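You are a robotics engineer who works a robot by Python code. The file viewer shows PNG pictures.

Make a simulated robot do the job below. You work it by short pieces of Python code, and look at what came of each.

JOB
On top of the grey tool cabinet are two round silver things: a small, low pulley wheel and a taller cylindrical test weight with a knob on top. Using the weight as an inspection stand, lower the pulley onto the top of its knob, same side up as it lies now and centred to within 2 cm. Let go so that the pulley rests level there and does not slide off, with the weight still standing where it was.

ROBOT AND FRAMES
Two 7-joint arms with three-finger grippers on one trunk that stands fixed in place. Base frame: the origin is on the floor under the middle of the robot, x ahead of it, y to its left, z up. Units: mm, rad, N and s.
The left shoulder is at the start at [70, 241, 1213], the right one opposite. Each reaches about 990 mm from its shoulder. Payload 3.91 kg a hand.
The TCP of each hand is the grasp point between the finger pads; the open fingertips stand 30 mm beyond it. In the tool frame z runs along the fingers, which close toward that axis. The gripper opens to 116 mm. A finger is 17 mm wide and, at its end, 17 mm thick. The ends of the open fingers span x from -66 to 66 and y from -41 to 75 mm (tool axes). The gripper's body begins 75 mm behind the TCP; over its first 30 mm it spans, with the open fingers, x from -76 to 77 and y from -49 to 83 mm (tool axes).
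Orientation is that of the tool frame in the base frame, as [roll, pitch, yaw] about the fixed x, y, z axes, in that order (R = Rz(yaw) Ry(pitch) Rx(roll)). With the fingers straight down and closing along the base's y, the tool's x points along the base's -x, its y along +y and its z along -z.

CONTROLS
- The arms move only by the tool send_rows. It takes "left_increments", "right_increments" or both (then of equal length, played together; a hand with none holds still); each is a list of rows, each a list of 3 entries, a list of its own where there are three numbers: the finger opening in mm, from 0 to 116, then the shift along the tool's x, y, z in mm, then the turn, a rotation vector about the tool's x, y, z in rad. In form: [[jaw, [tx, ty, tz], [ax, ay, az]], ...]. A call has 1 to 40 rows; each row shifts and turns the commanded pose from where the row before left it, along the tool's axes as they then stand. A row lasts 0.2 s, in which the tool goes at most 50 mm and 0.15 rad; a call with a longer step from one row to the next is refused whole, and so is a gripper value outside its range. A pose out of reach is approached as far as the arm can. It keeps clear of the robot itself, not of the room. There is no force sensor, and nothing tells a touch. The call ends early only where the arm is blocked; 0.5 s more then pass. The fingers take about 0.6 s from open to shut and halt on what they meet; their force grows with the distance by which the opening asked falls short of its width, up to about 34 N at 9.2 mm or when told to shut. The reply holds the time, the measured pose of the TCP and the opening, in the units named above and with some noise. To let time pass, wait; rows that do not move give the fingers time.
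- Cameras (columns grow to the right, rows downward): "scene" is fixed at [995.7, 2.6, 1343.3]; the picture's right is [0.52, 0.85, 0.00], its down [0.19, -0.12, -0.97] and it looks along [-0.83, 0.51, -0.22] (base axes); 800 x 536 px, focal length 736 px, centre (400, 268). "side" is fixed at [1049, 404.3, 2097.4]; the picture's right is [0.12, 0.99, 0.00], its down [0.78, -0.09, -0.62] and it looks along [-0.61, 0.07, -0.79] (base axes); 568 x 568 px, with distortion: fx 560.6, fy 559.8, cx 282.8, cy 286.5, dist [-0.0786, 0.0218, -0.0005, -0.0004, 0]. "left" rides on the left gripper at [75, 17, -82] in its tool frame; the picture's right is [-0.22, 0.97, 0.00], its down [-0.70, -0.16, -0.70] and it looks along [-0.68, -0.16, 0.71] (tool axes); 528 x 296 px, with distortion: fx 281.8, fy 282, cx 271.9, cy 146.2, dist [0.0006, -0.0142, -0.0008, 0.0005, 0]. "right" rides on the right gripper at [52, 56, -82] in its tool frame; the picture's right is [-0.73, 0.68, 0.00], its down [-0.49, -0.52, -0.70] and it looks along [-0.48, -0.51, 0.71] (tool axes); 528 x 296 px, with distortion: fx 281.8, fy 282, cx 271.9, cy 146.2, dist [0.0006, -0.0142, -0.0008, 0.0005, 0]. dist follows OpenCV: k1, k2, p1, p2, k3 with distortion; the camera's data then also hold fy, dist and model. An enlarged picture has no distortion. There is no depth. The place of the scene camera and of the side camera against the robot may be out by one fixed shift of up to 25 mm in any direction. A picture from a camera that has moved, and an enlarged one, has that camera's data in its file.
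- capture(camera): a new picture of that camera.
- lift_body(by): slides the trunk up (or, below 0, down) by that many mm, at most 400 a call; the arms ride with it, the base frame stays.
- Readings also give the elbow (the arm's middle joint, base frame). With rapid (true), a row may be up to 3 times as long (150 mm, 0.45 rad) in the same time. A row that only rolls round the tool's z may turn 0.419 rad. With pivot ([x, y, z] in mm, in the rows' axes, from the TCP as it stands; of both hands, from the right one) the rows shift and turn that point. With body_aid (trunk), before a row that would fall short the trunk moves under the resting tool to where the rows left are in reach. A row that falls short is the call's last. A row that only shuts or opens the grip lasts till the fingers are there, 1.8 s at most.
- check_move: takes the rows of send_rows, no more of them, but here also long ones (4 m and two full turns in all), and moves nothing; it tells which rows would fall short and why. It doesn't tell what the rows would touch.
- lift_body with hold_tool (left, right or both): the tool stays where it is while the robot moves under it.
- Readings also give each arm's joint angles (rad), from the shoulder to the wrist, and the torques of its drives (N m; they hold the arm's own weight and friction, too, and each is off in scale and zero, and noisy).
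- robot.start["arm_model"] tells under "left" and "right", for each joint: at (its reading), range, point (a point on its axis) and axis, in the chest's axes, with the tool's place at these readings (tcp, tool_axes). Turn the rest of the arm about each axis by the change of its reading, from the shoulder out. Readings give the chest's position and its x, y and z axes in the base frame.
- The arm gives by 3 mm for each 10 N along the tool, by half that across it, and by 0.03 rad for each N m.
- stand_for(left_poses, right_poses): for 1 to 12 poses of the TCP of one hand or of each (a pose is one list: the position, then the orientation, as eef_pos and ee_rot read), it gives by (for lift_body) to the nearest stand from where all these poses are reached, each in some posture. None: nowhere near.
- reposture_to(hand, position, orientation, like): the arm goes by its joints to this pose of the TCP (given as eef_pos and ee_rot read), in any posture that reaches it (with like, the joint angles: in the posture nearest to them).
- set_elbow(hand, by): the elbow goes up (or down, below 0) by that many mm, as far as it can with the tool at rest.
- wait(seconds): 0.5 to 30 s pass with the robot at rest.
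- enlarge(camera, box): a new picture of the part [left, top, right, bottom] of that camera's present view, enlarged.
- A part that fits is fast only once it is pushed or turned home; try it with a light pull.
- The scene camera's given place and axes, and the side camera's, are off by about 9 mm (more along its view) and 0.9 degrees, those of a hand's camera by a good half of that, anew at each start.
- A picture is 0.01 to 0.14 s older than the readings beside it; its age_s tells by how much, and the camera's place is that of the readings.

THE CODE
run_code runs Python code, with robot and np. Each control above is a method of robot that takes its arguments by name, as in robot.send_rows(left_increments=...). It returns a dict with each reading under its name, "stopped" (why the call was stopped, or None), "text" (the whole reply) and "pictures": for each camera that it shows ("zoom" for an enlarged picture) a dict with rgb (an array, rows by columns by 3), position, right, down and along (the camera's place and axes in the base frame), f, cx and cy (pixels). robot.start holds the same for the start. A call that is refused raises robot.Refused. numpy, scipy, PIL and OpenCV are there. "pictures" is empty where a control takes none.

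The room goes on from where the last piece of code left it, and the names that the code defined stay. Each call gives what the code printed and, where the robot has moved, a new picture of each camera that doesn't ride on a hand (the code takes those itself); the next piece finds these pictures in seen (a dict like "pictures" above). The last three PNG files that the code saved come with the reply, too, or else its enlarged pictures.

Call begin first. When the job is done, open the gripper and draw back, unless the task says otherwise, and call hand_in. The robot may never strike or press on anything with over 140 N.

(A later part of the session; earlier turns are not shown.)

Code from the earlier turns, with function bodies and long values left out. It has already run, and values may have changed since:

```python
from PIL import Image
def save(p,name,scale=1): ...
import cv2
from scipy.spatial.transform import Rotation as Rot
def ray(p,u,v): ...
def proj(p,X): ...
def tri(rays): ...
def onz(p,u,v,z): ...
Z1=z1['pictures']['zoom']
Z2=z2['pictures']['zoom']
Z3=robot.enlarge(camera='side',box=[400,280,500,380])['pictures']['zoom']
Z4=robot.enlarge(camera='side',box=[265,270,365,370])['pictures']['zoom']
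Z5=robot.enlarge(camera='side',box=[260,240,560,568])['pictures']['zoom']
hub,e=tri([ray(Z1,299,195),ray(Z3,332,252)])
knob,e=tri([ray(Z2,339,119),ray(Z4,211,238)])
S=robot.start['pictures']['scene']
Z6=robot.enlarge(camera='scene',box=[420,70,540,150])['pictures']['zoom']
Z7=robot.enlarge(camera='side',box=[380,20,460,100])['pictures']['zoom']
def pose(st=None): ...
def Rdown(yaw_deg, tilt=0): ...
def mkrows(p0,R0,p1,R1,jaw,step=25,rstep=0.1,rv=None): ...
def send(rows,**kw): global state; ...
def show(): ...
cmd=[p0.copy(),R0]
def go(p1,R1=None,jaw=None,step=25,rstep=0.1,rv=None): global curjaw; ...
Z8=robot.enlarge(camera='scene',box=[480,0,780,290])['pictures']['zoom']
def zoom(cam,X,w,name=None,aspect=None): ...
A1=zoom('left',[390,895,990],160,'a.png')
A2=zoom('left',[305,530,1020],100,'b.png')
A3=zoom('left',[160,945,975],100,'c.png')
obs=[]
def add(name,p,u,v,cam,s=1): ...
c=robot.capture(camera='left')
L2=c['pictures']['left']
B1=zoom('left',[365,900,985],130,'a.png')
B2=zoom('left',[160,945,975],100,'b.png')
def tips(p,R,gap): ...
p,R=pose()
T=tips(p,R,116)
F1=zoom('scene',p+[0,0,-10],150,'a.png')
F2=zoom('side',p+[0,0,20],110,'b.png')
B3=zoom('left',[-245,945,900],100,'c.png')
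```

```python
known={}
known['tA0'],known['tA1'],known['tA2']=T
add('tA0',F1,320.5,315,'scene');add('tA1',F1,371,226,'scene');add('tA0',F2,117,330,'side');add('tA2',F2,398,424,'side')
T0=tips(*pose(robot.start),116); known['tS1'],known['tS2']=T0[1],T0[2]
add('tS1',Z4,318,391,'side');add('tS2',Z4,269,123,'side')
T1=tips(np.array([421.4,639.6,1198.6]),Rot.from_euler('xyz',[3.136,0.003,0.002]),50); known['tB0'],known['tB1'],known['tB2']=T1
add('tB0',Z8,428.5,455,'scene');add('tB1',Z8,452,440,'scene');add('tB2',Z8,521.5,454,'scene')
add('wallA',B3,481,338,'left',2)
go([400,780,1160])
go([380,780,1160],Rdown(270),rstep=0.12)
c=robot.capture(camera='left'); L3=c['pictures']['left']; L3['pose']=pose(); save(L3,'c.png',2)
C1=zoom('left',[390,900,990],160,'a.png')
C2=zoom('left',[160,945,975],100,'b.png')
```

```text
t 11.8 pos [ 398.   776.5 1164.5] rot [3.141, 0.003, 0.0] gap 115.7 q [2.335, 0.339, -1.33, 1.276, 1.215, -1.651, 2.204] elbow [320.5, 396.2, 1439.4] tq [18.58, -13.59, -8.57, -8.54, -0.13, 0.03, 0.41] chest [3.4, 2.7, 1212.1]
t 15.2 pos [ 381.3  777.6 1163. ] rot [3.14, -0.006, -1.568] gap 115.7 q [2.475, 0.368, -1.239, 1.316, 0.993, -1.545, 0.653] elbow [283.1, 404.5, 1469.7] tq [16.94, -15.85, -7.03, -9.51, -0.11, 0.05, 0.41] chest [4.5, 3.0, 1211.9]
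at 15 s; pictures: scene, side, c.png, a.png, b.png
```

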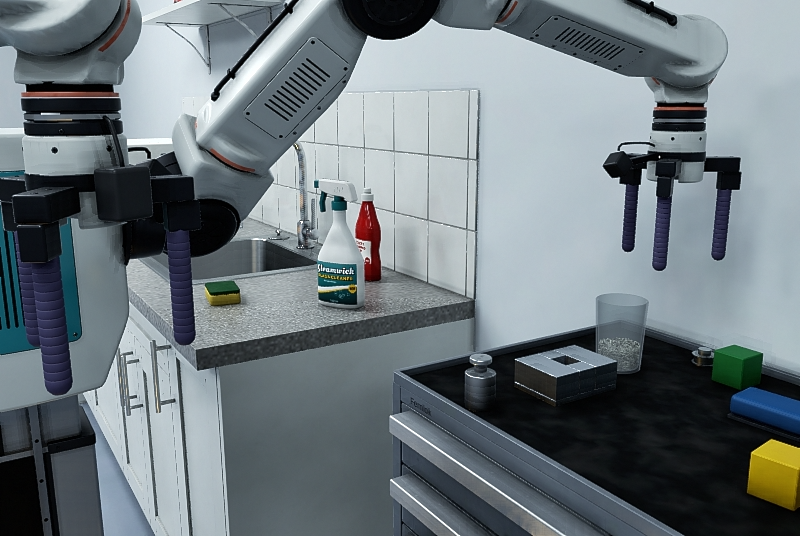

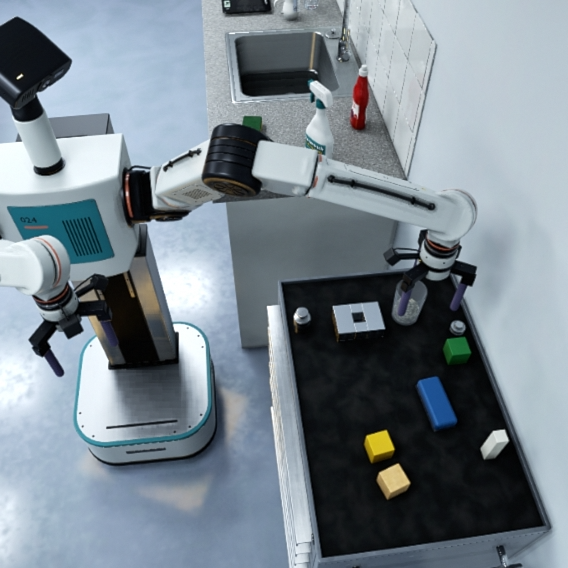

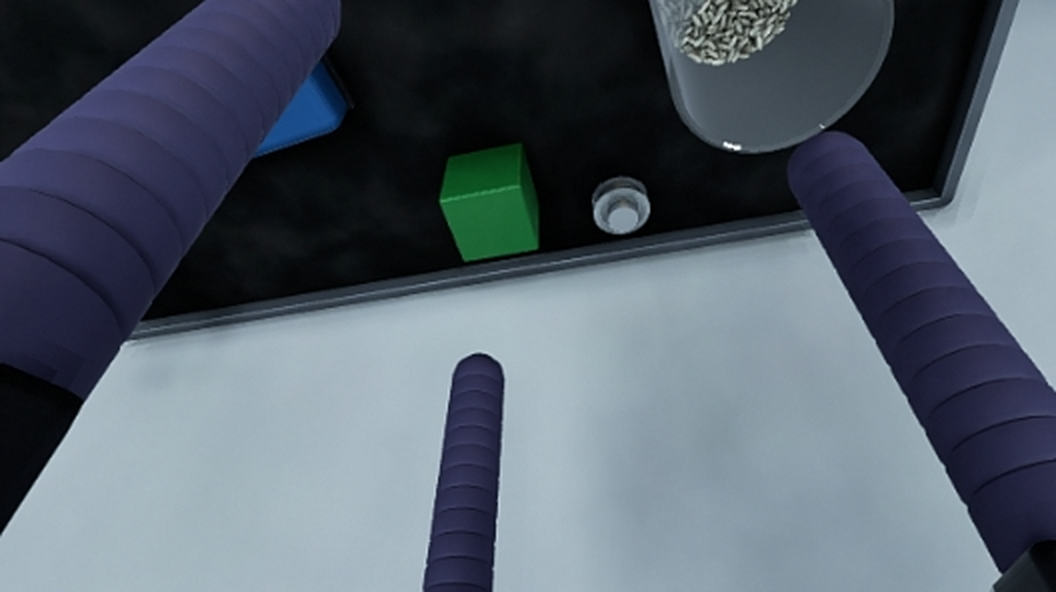

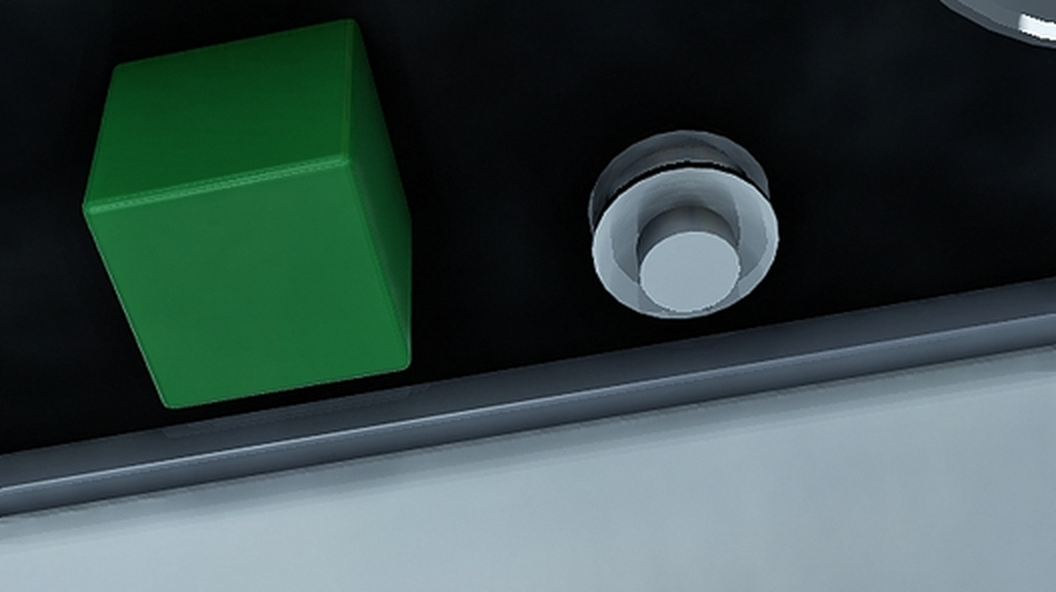

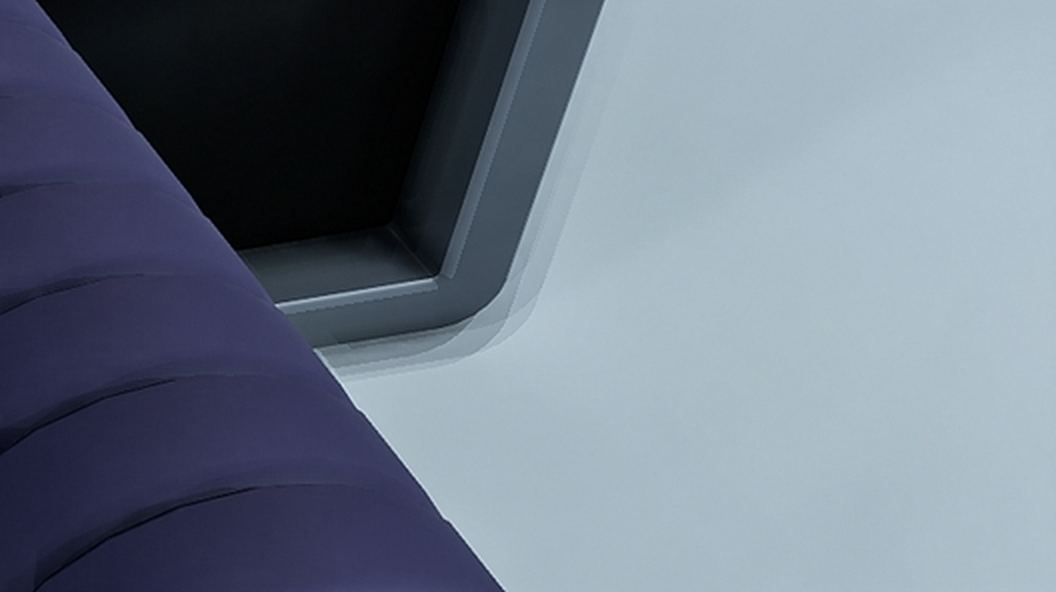

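```python
add('hub',C1,689.5,272,'left',2);add('gl',C1,348,161,'left',2);add('gb',C1,408,367,'left',2);add('gr',C1,168,407,'left',2);add('gf',C1,87,211,'left',2)
add('c_in',C2,439,277,'left',2);add('c_mat',C2,389,224,'left',2);add('c_mat',A3,553,176,'left',2);add('c_mat',B2,537,157,'left',2)
go([270,810,1160],Rdown(190),rstep=0.12)
state=robot.wait(seconds=1);show()
c=robot.capture(camera='left'); L4=c['pictures']['left']; L4['pose']=pose(); save(L4,'c.png',2)
D1=zoom('left',[390,900,990],160,'a.png')
D2=zoom('left',[830,945,975],100,'b.png')
```

```text
t 18.0 pos [ 268.5  806.9 1162.4] rot [-3.133, -0.002, -2.973] gap 115.7 q [2.721, 0.466, -1.309, 1.4, 0.73, -1.438, -0.859] elbow [208.3, 432.6, 1498.2] tq [11.08, -20.96, -4.43, -10.35, -0.19, 0.05, 0.42] chest [4.1, 2.5, 1213.0]
t 19.0 pos [ 269.7  807.2 1162.1] rot [-3.135, -0.004, -2.968] gap 115.7 q [2.721, 0.464, -1.309, 1.4, 0.73, -1.438, -0.855] elbow [208.3, 432.6, 1498.2] tq [11.63, -20.6, -4.72, -10.2, -0.13, 0.1, 0.38] chest [4.2, 2.3, 1213.0]
at 19 s; pictures: scene, side, c.png, a.png, b.png
```

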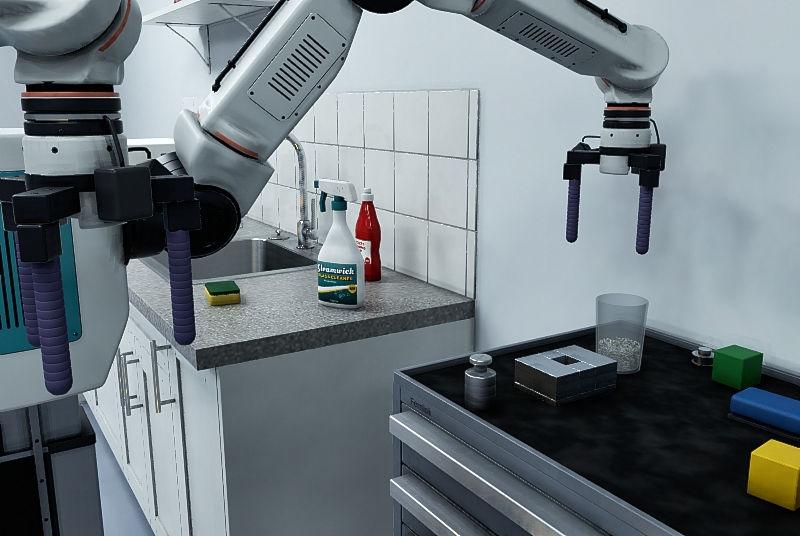

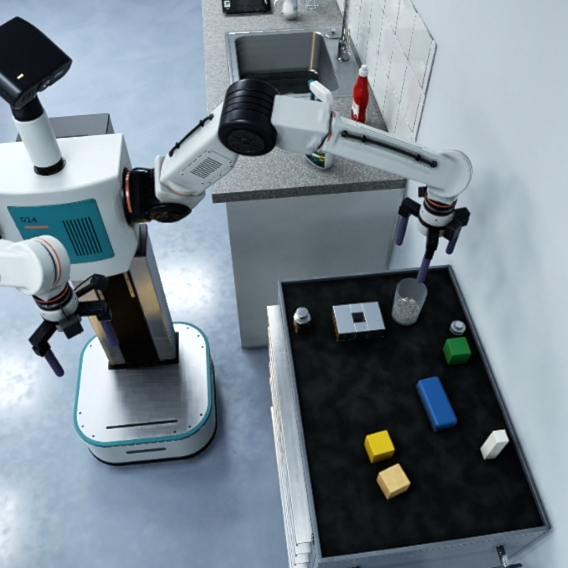

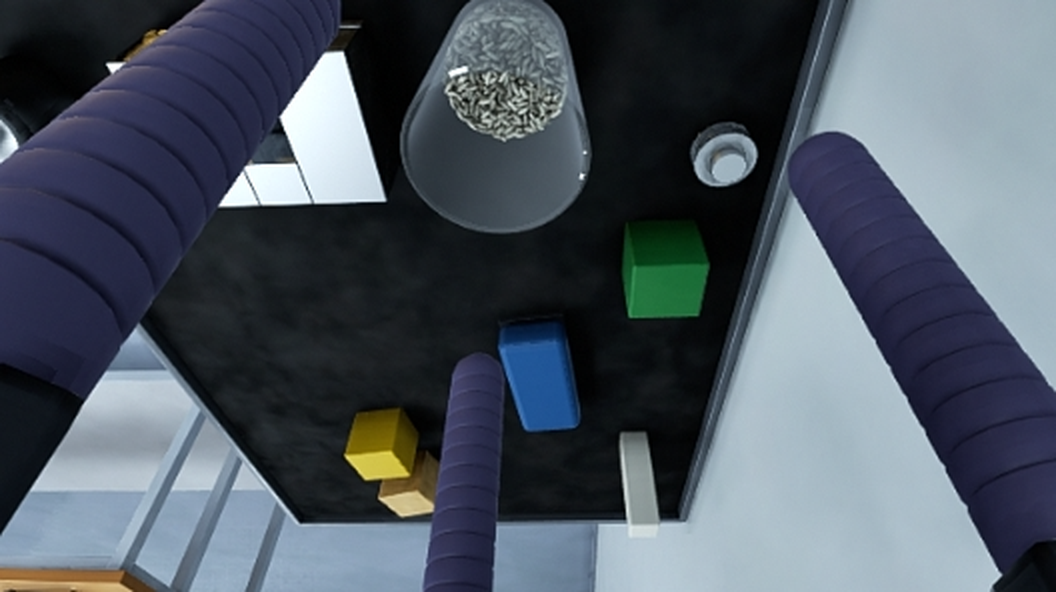

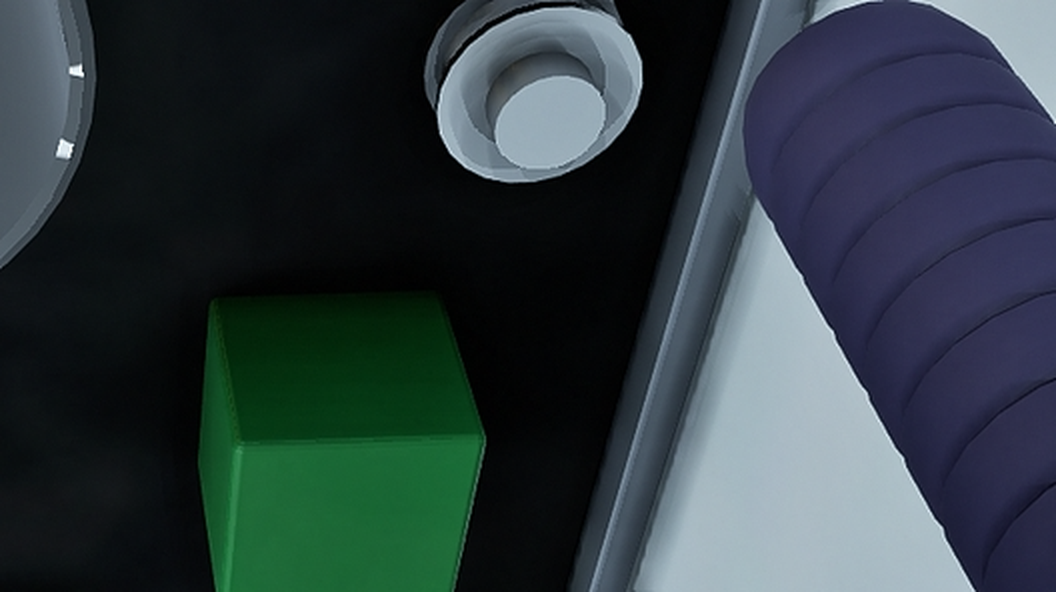

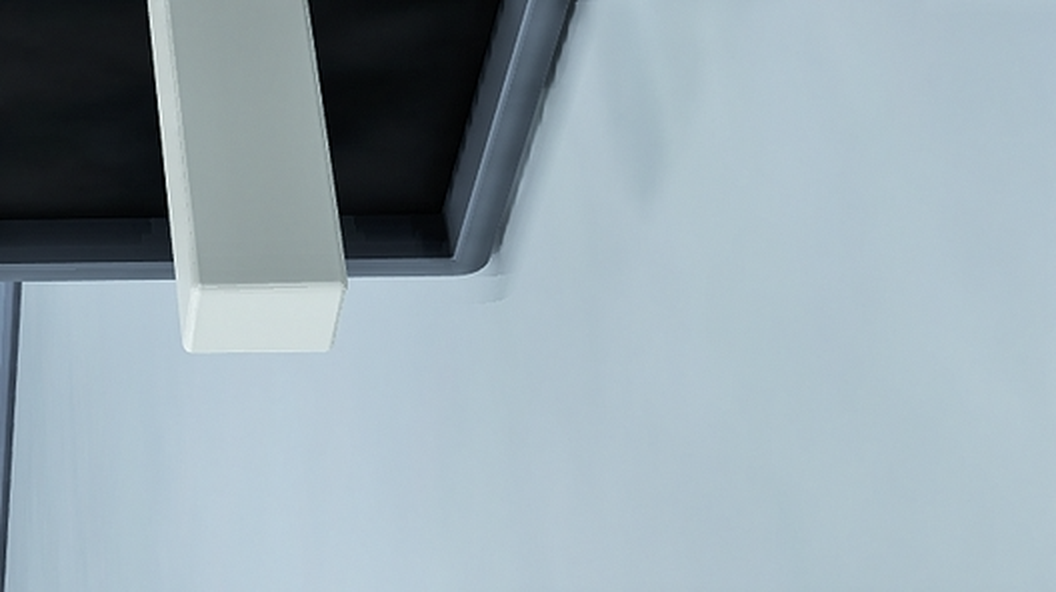

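```python
add('hub',D1,549.5,122,'left',2);add('gl',D1,238,444,'left',2);add('gb',D1,484,437,'left',2)
add('c2_in',D2,454,259,'left',2);add('c2_mat',D2,443,212,'left',2)
add('gr',L4,699,316,'left',2);add('gf',L4,628,316,'left',2)
add('c_in',F2,198,50,'side')
from scipy.optimize import least_squares
def corr(p,x):
    # x: shift (3) and turn (3) in the camera's own axes
    M=np.stack([p['right'],p['down'],p['along']],1)
    U,_,Vt=np.linalg.svd(M);M=U@Vt
    q=dict(p); q['position']=p['position']+M@x[:3]
    M2=M@Rot.from_rotvec(x[3:6]).as_matrix()
    q['right'],q['down'],q['along']=M2.T
    return q
def toolpt(p,t):
    # a point of the tool frame, placed by the picture's own camera data
    Mt=np.array([[-0.2241,0.9746,0.0],[-0.6969,-0.1602,-0.699],[-0.6813,-0.1566,0.715]]).T
    return t
def solve(verbose=True):
    names=sorted({o[0] for o in obs if o[0] not in known and sum(a[0]==o[0] for a in obs)>1})
    X0=[tri([ray(o[1],o[2],o[3]) for o in obs if o[0]==n])[0] for n in names]
    cams=['scene','side','left']
    use=[o for o in obs if o[0] in known or o[0] in names]
    def res(x,det=False):
        r=[]
        P=dict(zip(names,x[18:].reshape(-1,3)));P.update(known)
        for n,p,u,v,c in use:
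            q=corr(p,x[6*cams.index(c):][:6])
            dep=(P[n]-q['position'])@q['along']
            e=(proj(q,P[n])-[u,v])*dep/p['f']
            r+=list(e/(0.9 if c=='left' or n in known else 0.5))
            if det: print(n,c,e)
        for i,c in enumerate(cams):
            r+=list(x[6*i:6*i+3]/(4 if c=='left' else 15))+list(x[6*i+3:6*i+6]/(0.007 if c=='left' else 0.013))
        return np.array(r)
    s=least_squares(res,np.r_[np.zeros(18),np.ravel(X0)],x_scale='jac')
    if verbose: res(s.x,True)
    global CX,PT
    CX={c:s.x[6*i:6*i+6] for i,c in enumerate(cams)};PT=dict(zip(names,s.x[18:].reshape(-1,3)))
    cov=np.linalg.inv(s.jac.T@s.jac);sd=np.sqrt(np.diag(cov))
    for c in cams: print(c,CX[c][:3],np.degrees(CX[c][3:]))
    for i,n in enumerate(names): print(n,PT[n],sd[18+3*i:21+3*i])
solve()
fix=lambda p,c='left':corr(p,CX[c])
print('wallA',[ (lambda o,d:o+d*(x-o[0])/d[0])(*ray(fix(B3),240.5,169)) for x in (-240,-255)])
print('floor line',onz(fix(D2),10,141,0),onz(fix(D2),10,141,80),onz(fix(D2),3,294,0),onz(fix(D2),3,294,80))
zr=PT['c_in'][2]
print('outer rim',onz(fix(C1),264,219,zr),onz(fix(C1),10,256,zr),'inner',onz(fix(C1),264,204.5,zr))
```

```text
hub scene [ 0.26 -0.  ]
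hub side [ 0.28 -0.06]
hub left [0.65 0.46]
knob scene [-0.03  0.05]
knob side [0.14 0.24]
knob left [0.38 0.82]
gl scene [ 0.08 -0.2 ]
gl side [-0.1   0.12]
gl left [0.31 0.47]
gb scene [-0.2  0.1]
gb side [-0.29  0.02]
gb left [-0.36  0.28]
gf scene [-0.21 -0.05]
gf side [-0.02  0.16]
gr scene [0.07 0.03]
gr side [0.   0.07]
gr left [-0.15  0.42]
tile scene [-0.02 -0.01]
tile side [0.02 0.01]
c_in left [-0.55 -0.57]
hub left [-0.05 -0.07]
gb left [-1.23 -0.14]
gl left [-0.78 -0.4 ]
c_in left [ 0.1  -0.15]
tA0 scene [0.07 0.65]
tA1 scene [0.13 0.22]
tA0 side [0.33 0.21]
tA2 side [ 0.09 -0.04]
tS1 side [ 0.02 -0.98]
tS2 side [-0.22  0.05]
tB0 scene [ 0.17 -0.18]
tB1 scene [-0.96 -0.49]
tB2 scene [0.68 0.09]
hub left [ 0.37 -0.79]
gl left [ 0.28 -0.79]
gb left [ 0.24 -0.32]
gr left [ 0.28 -0.16]
gf left [ 0.14 -1.  ]
c_in left [-0.17 -0.18]
c_mat left [ 0.12 -0.35]
c_mat left [-0.39  0.  ]
c_mat left [0.03 0.02]
hub left [-0.4  0.4]
gl left [0.15 0.32]
gb left [0.06 0.63]
gr left [-0.3   0.12]
gf left [1.29 0.93]
c_in side [-0.09 -0.31]
scene [-10.09   3.39 -11.84] [-0.12 -0.12  0.36]
side [-2.02  5.79 -1.46] [-0.17 -0.26  0.06]
left [ 0.61 -1.45 -8.03] [ 0.07  0.43 -0.38]
c_in [169.32 939.83 966.95] [1.59 1.16 1.95]
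c_mat [170.86 937.86 958.08] [1.66 1.31 2.02]
gb [ 408.16  898.41 1001.65] [0.47 0.49 0.89]
gf [ 451.14  854.98 1001.65] [0.5  0.52 0.83]
gl [ 408.    855.07 1001.51] [0.44 0.44 0.84]
gr [ 451.45  898.51 1001.66] [0.5  0.56 0.87]
hub [357.85 905.23 979.18] [0.48 0.51 1.  ]
knob [ 307.1   529.51 1024.14] [0.86 0.68 0.97]
tile [-253.63  950.71 1356.08] [5.07 2.84 3.11]
wallA [array([-240.  ,  948.25,  912.15]), array([-255.  ,  950.54,  905.74])]
floor line [3070.8   959.36    0.  ] [2886.14  949.99   80.  ] [3907.93  963.36    0.  ] [3669.68  953.74   80.  ]
outer rim [395.2  950.59 966.95] [504.06 948.39 966.95] inner [393.83 942.87 966.95]
at 19 s; pictures: none, as the robot has not moved
```

```python
def fitcirc(p,pts,z):
    P=np.array([onz(p,u,v,z)[:2] for u,v in pts])
    A=np.c_[2*P,np.ones(len(P))];s=np.linalg.lstsq(A,(P**2).sum(1),rcond=None)[0]
    return s[:2],np.sqrt(s[2]+s[:2]@s[:2])
print('glass',tri([ray(fix(S,'scene'),622,299),ray(fix(Z5,'side'),285,88)]))
print('glass rim',fitcirc(fix(L4),[(200.5,75),(250,116),(295,80),(215,101),(280,105)],1060))
def circ(c,r,z,n=48): return [np.array([c[0]+r*np.cos(a),c[1]+r*np.sin(a),z]) for a in np.linspace(0,2*np.pi,n+1)]
def overlay(p,curves,name,s=2):
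    im=cv2.resize(np.ascontiguousarray(p['rgb']),None,fx=s,fy=s,interpolation=cv2.INTER_CUBIC)
    for cv,col in curves:
        for X in cv:
            u,v=(proj(p,X)+0.5)*s-0.5
            if abs(u)<5000 and abs(v)<5000: cv2.circle(im,(int(round(u)),int(round(v))),1,col,-1)
    Image.fromarray(im).save(name)
H=PT['hub']
overlay(fix(Z1,'scene'),[(circ(H,9.5,H[2]),(255,0,0)),(circ(H,17.3,H[2]-8),(0,255,0)),(circ(H,17.3,H[2]-20.5),(255,255,0))],'a.png',1)
go([330,810,1160],Rdown(280),rstep=0.12)
go([358,830,1140],Rdown(0,6),jaw=48,rstep=0.12)
state=robot.wait(seconds=0.5);show()
p,R=pose()
W=p+R.apply([0,0,-225])
E1=fix(zoom('scene',W,150),'scene');E2=fix(zoom('side',W,110),'side')
ring=lambda p,R,r,t:[p+R.apply([r*np.cos(a),r*np.sin(a),t]) for a in np.linspace(0,2*np.pi,49)]
overlay(E1,[(ring(p,R,55,-225),(255,0,0))],'b.png',1);overlay(E2,[(ring(p,R,55,-225),(255,0,0))],'c.png',1)
```

```text
glass (array([ 303.97,  785.32, 1060.23]), [1.6, 1.6])
glass rim (array([297.79, 788.73]), np.float64(35.68383955309055))
t 22.3 pos [ 329.3  808.2 1162.7] rot [3.14, -0.001, -1.398] gap 115.7 q [2.452, 0.426, -1.36, 1.297, 1.08, -1.587, 0.707] elbow [280.8, 422.8, 1458.1] tq [16.43, -16.53, -7.65, -8.63, -0.18, 0.07, 0.35] chest [3.6, 2.7, 1212.5]
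t 25.2 pos [ 357.8  827.3 1142.3] rot [-3.039, -0.001, 0.001] gap 47.9 q [2.274, 0.398, -1.412, 1.29, 1.258, -1.515, 2.025] elbow [321.6, 413.6, 1419.7] tq [18.49, -14.85, -10.0, -7.73, -0.14, 0.2, 0.32] chest [3.7, 2.8, 1212.1]
t 25.7 pos [ 357.7  827.3 1142.6] rot [-3.037, -0.001, -0.001] gap 47.9 q [2.274, 0.398, -1.412, 1.29, 1.258, -1.515, 2.021] elbow [321.6, 413.6, 1419.7] tq [18.3, -13.88, -9.71, -7.61, -0.07, 0.22, 0.33] chest [3.6, 2.7, 1212.1]
at 26 s; pictures: scene, side, a.png, b.png, c.png
```

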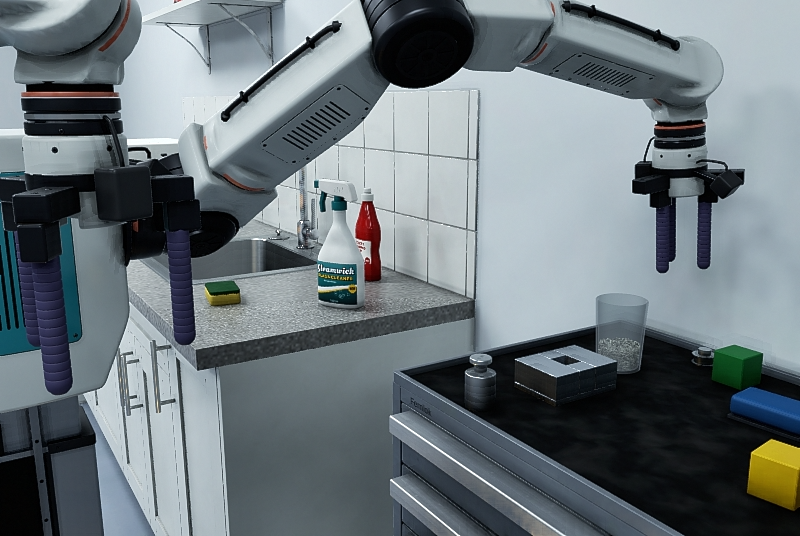

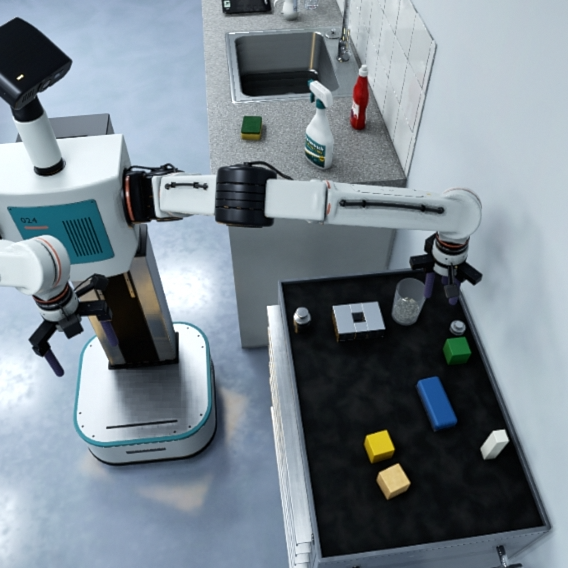

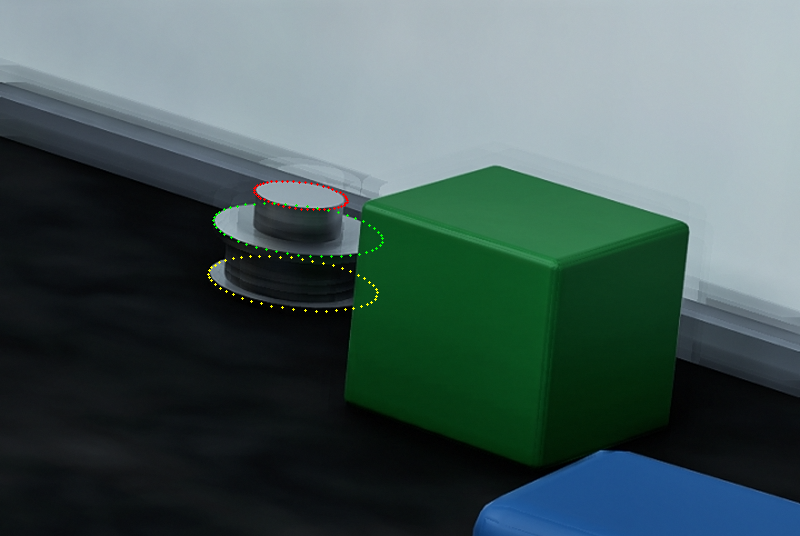

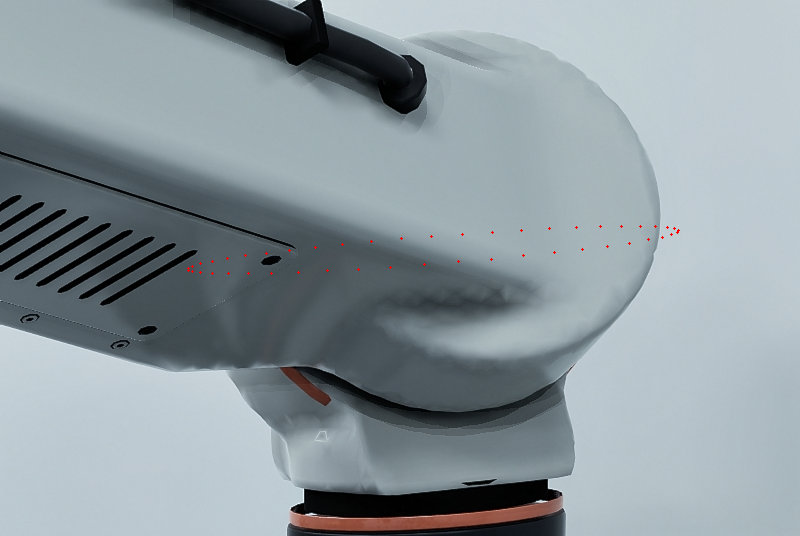

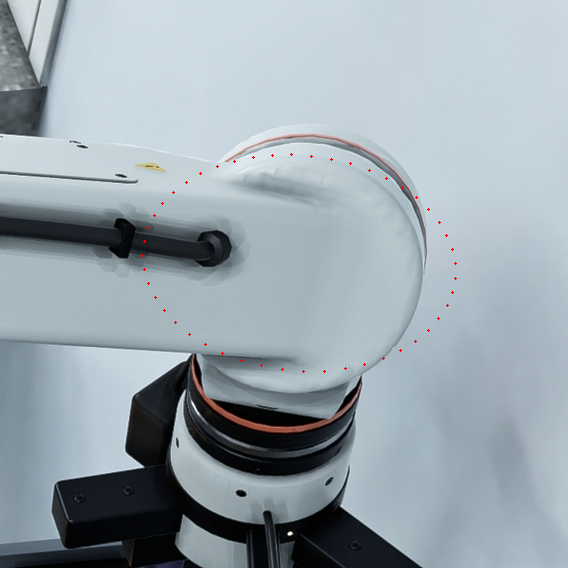

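```python
def meas(n=3):
    global state
    P=[];Q=[]
    for i in range(n):
        state=robot.wait(seconds=0.5);p,R=pose();P.append(p);Q.append(R.as_quat())
    return np.mean(P,0),Rot.from_quat(Q).mean()
Rg=Rdown(0,5.5)
G=np.array([357.9,905.2,971.0])-Rg.apply([0,0,21.5]);print('G',G)
ax=Rg.apply([0,0,1])
go(G-ax*120+[0,-5,0],Rg,jaw=48,step=15)
go(G-ax*45+[0,-2,0],Rg,step=10)
p,R=meas();print(p,p-cmd[0],np.degrees((R*Rg.inv()).as_rotvec()))
def look(X,w=(100,90,220),extra=[]):
    global V
    p,R=pose();T=tips(p,R,state['left_finger_gap'])
    V=[]
    for cam,ww,nm in zip(['scene','side','left'],w,'abc'):
        z=zoom(cam,X,ww);V.append(z)
        overlay(fix(z,cam),[(T,(255,0,0))]+extra,nm+'.png',2 if cam=='left' else 1)
look([358,902,995],extra=[(circ(H,17.3,H[2]-8.3,24),(0,255,0))])
```

```text
G [357.9  903.14 992.4 ]
t 27.1 pos [ 356.7  883.1 1114. ] rot [-3.045, 0.003, -0.003] gap 47.9 q [2.225, 0.585, -1.374, 1.045, 1.258, -1.557, 2.093] elbow [305.1, 472.4, 1384.6] tq [18.0, -16.15, -9.06, -7.55, -0.01, 0.28, 0.36] chest [4.8, 2.6, 1211.0]
t 29.1 pos [ 357.4  894.9 1039.3] rot [-3.045, 0.003, -0.003] gap 47.9 q [2.117, 0.648, -1.286, 1.037, 1.267, -1.438, 2.032] elbow [308.6, 489.5, 1345.8] tq [17.73, -13.82, -8.96, -7.15, -0.08, 0.27, 0.33] chest [4.6, 3.8, 1211.2]
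[ 357.07  894.73 1038.87] [-0.83 -2.09  1.67] [ 0.09  0.17 -0.17]
at 31 s; pictures: scene, side, a.png, b.png, c.png
```

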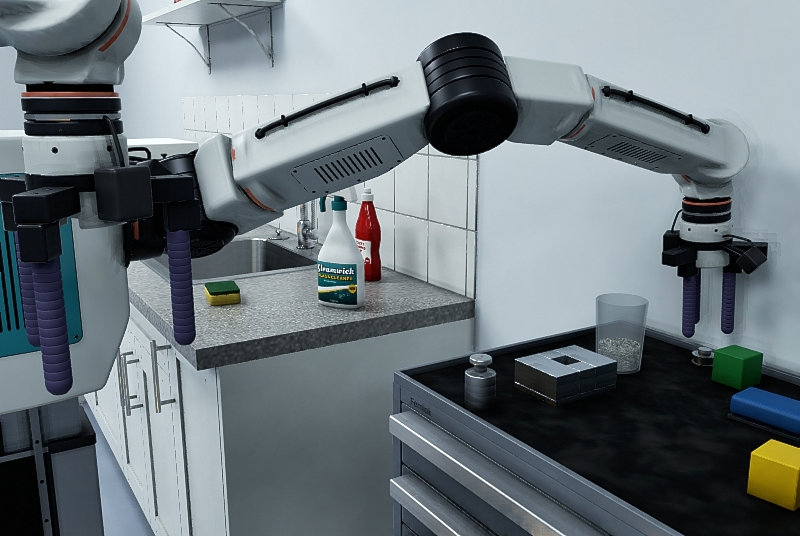

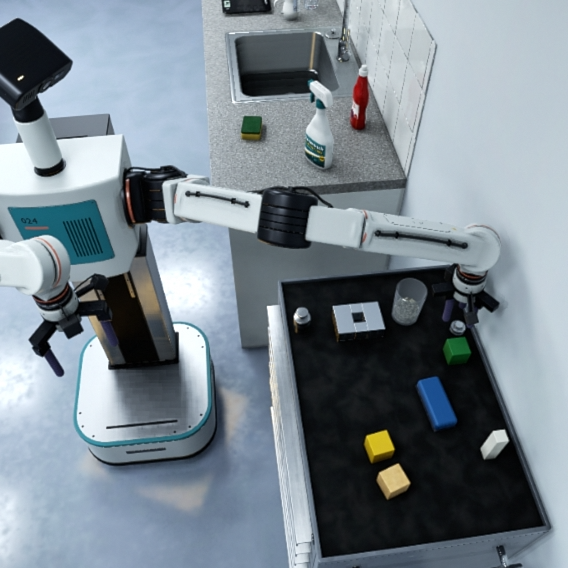

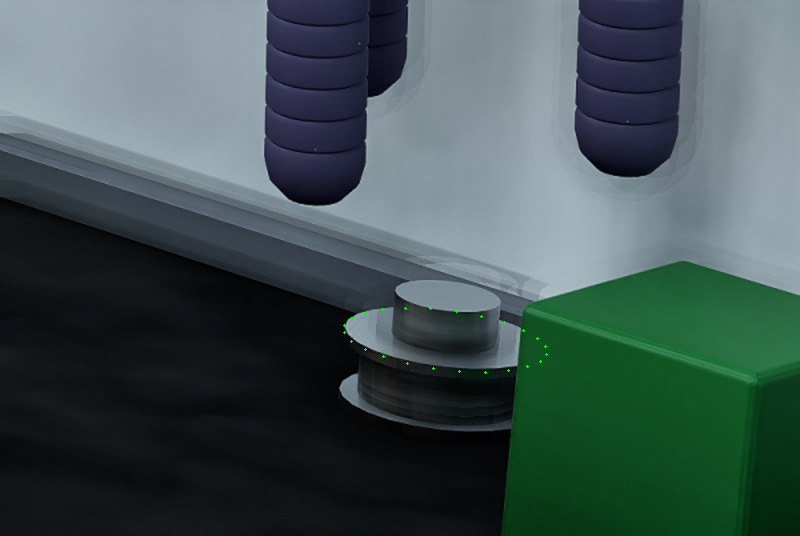

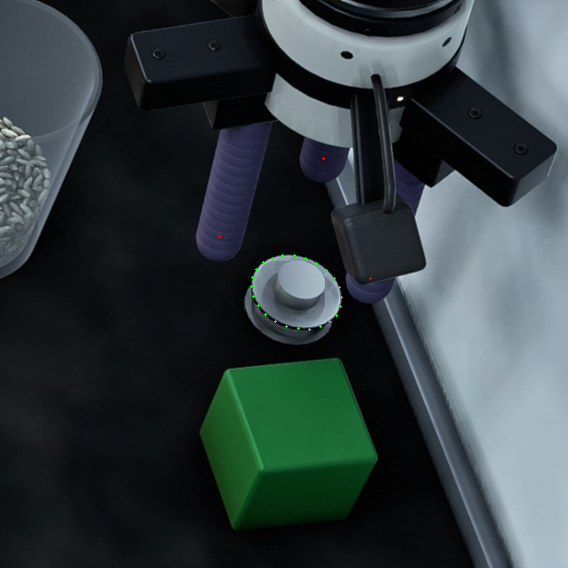

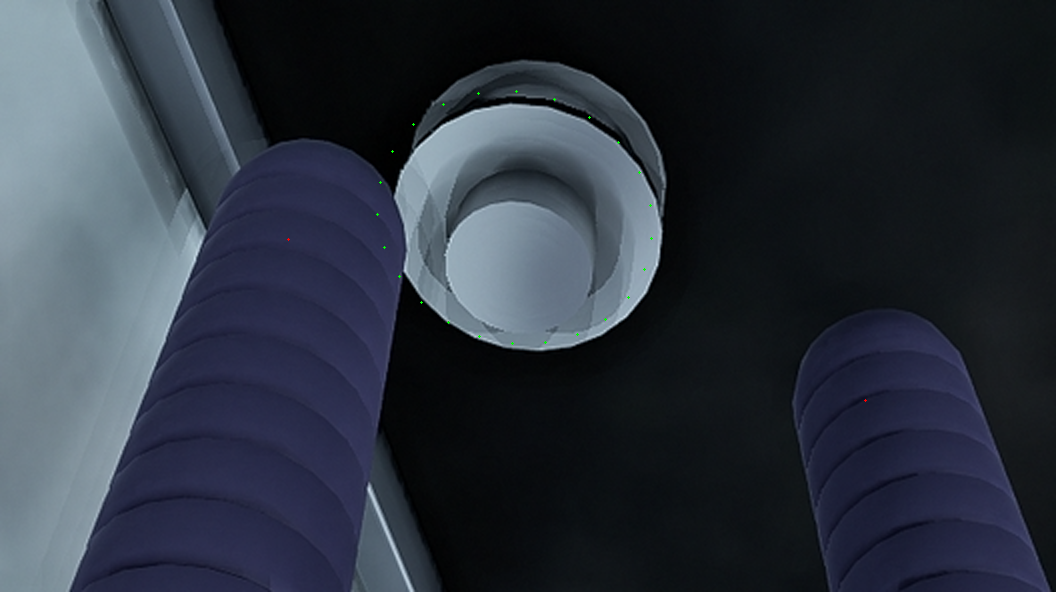

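```python
off=np.array([0.8,1.7,-1.0])
go(G-ax*7+off,Rg,step=6)
p,R=meas();print(p,p-(G-ax*7),np.degrees((R*Rg.inv()).as_rotvec()))
look([358,902,980],extra=[(circ(H,17.3,H[2]-8.3,24),(0,255,0))],w=(90,90,300))
```

```text
t 32.4 pos [ 358.6  902.4 1000.5] rot [-3.045, 0.003, -0.003] gap 47.9 q [2.044, 0.688, -1.234, 1.007, 1.283, -1.389, 2.012] elbow [310.7, 497.8, 1321.4] tq [18.18, -12.9, -9.14, -6.69, -0.06, 0.27, 0.35] chest [4.6, 3.8, 1211.5]
[ 358.63  902.03 1000.6 ] [ 0.73 -0.44  1.23] [ 0.09  0.17 -0.17]
at 34 s; pictures: scene, side, a.png, b.png, c.png
```

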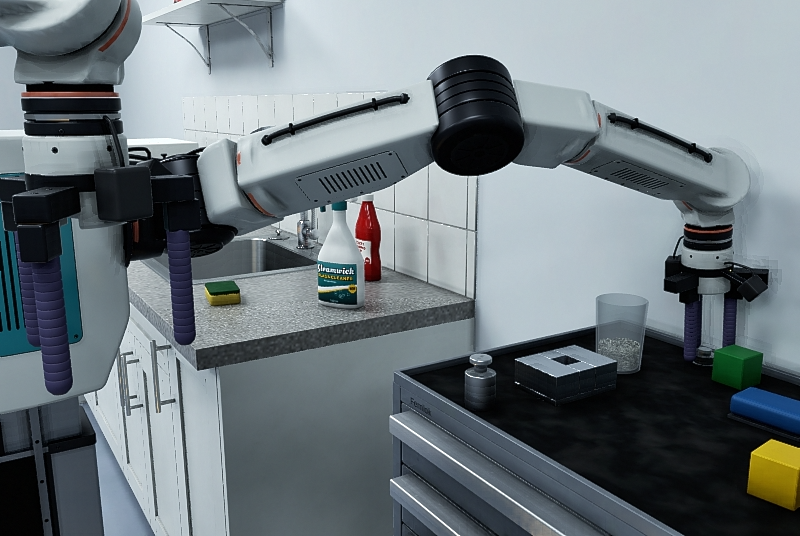

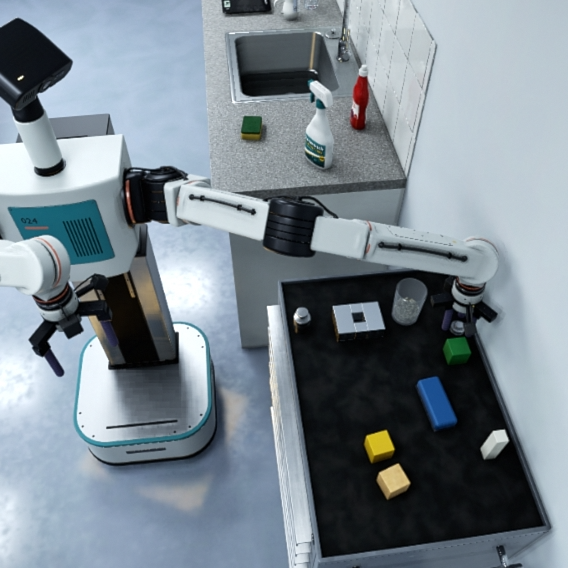

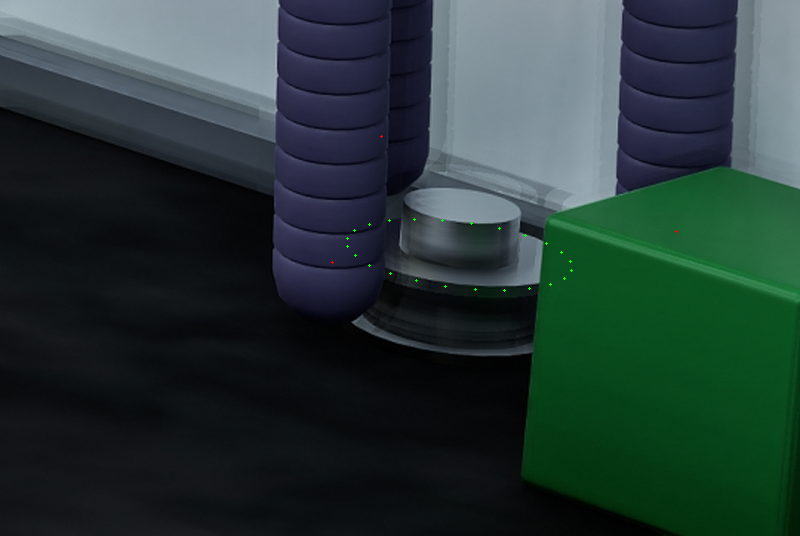

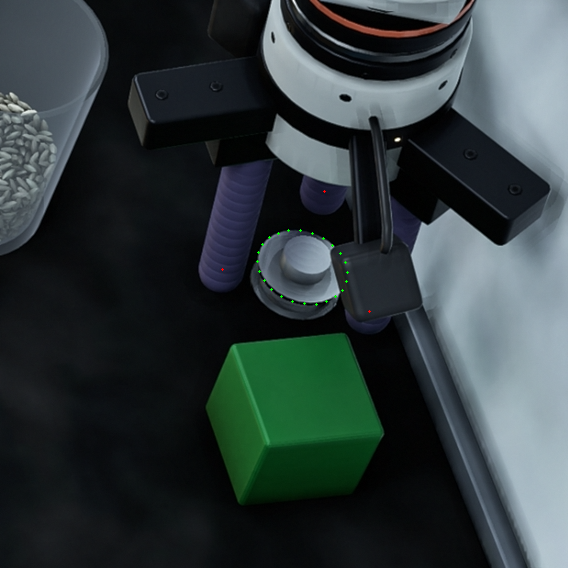

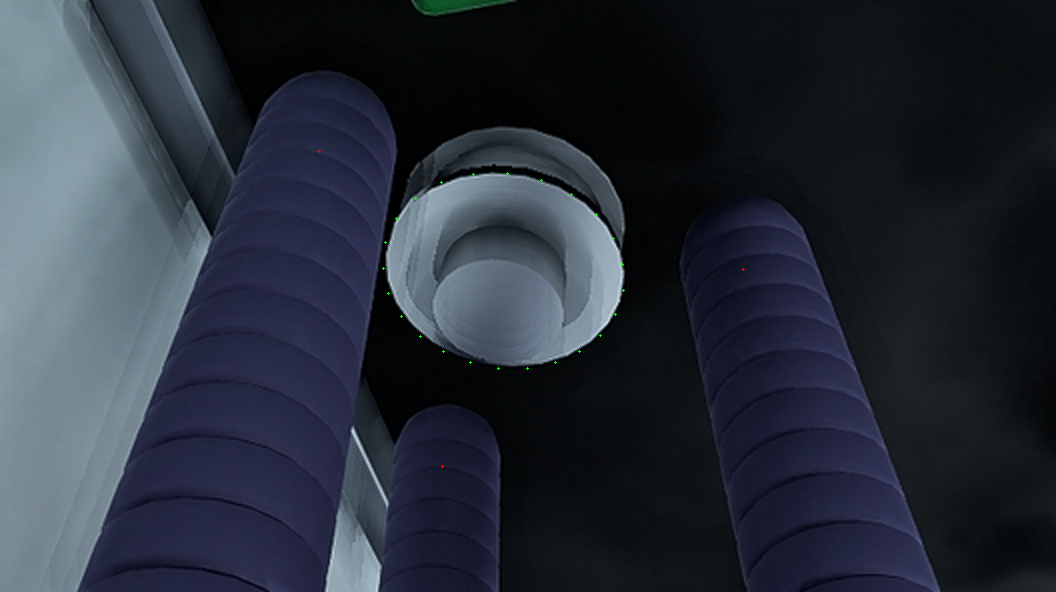

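```python
go(cmd[0]+np.array([-0.3,1.0,-7.6]),jaw=42,step=2)
p,R=meas(2);print(p,p-G)
look([358,902,980],extra=[(circ(H,17.3,H[2]-8.3,24),(0,255,0))],w=(90,90,300))
```

```text
t 34.9 pos [357.9 903.4 992.9] rot [-3.049, 0.0, -0.003] gap 41.8 q [2.033, 0.703, -1.22, 0.993, 1.281, -1.386, 2.014] elbow [306.7, 499.2, 1319.9] tq [17.62, -12.38, -8.62, -7.05, -0.09, 0.27, 0.37] chest [4.4, 3.7, 1211.4]
[358.  903.3 993. ] [0.1  0.16 0.6 ]
at 36 s; pictures: scene, side, a.png, b.png, c.png
```

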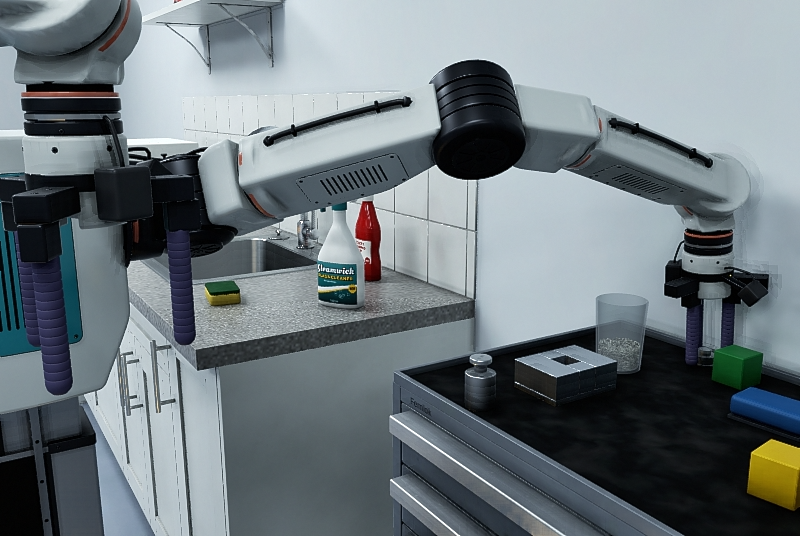

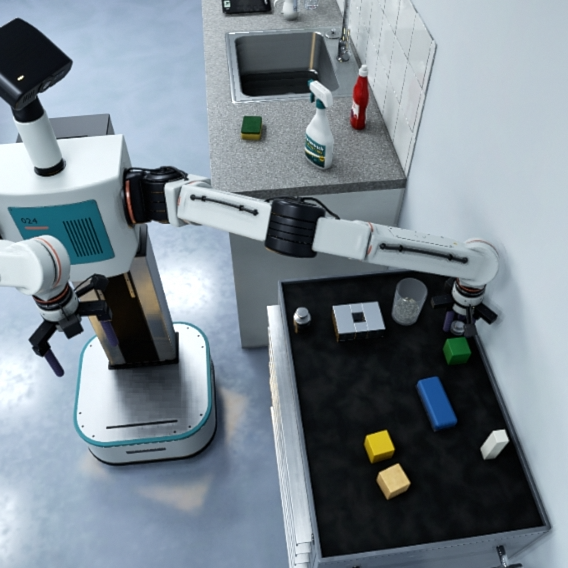

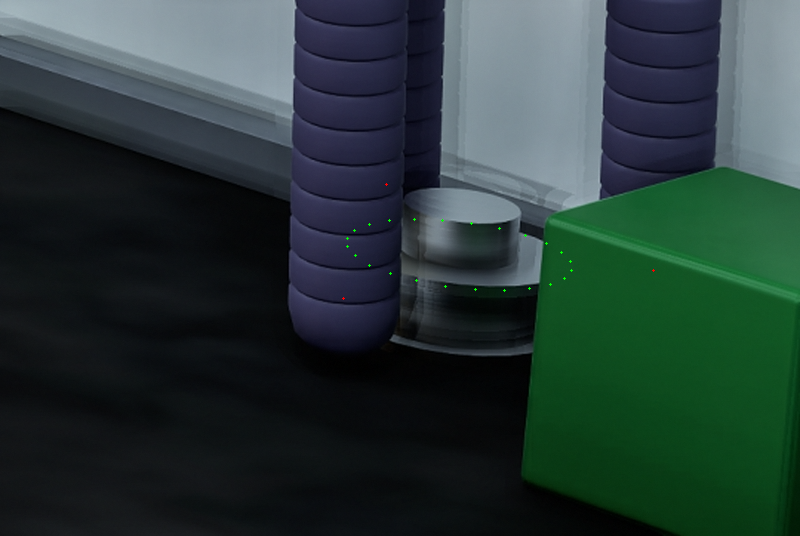

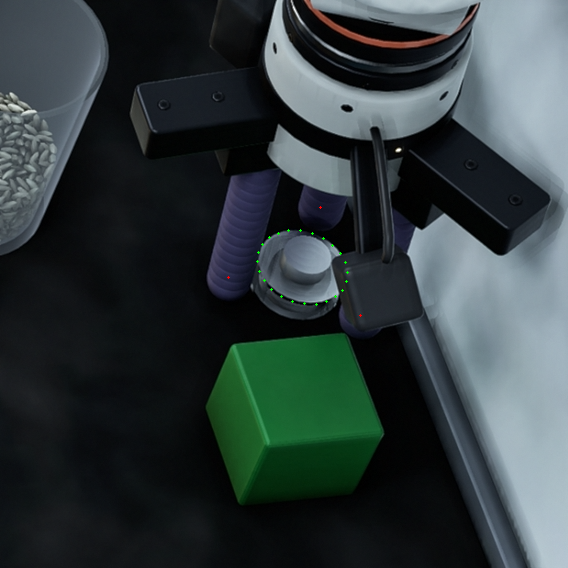

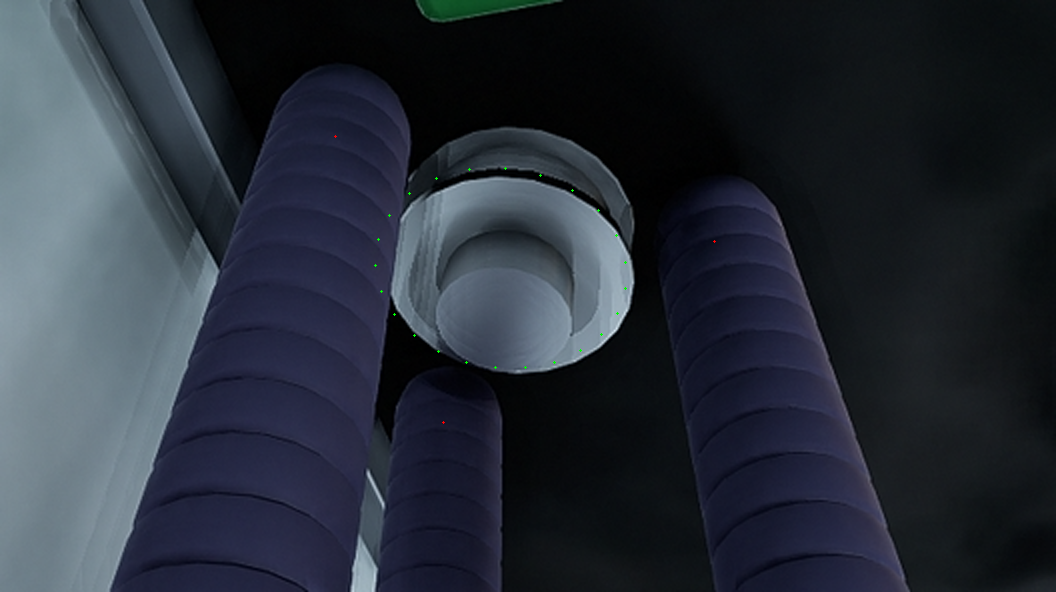

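```python
go(cmd[0]+np.array([0,0,-1.0]),jaw=42,step=2)
z0=[0,0,0]
send([[38,z0,z0],[34.5,z0,z0],[31,z0,z0],[28,z0,z0],[28,z0,z0]]);curjaw=28
p,R=meas(2);print(p,p-G);show()
Pg,Rgm=p,R
look([358,902,980],extra=[(circ(H,17.3,H[2]-8.3,24),(0,255,0))],w=(90,90,300))
Hgrip=robot.enlarge(camera='left',box=[170,30,370,142])['pictures']['zoom']
Lgrip=robot.capture(camera='left')['pictures']['left']
```

```text
t 36.4 pos [358.  903.  992.4] rot [-3.049, 0.0, -0.003] gap 41.8 q [2.033, 0.702, -1.218, 0.995, 1.281, -1.384, 2.011] elbow [306.7, 499.2, 1319.9] tq [17.39, -12.85, -8.88, -6.75, -0.08, 0.28, 0.34] chest [4.5, 3.7, 1211.4]
[358.45 903.7  992.2 ] [ 0.55  0.56 -0.2 ]
t 38.8 pos [358.4 903.7 992.2] rot [-3.048, 0.002, -0.001] gap 32.5 q [2.033, 0.7, -1.218, 0.998, 1.279, -1.381, 2.011] elbow [310.8, 503.4, 1319.5] tq [17.24, -11.43, -8.6, -6.19, -0.2, 0.09, 0.4] chest [4.5, 3.4, 1211.5]
at 39 s; pictures: scene, side, a.png, b.png, c.png
```

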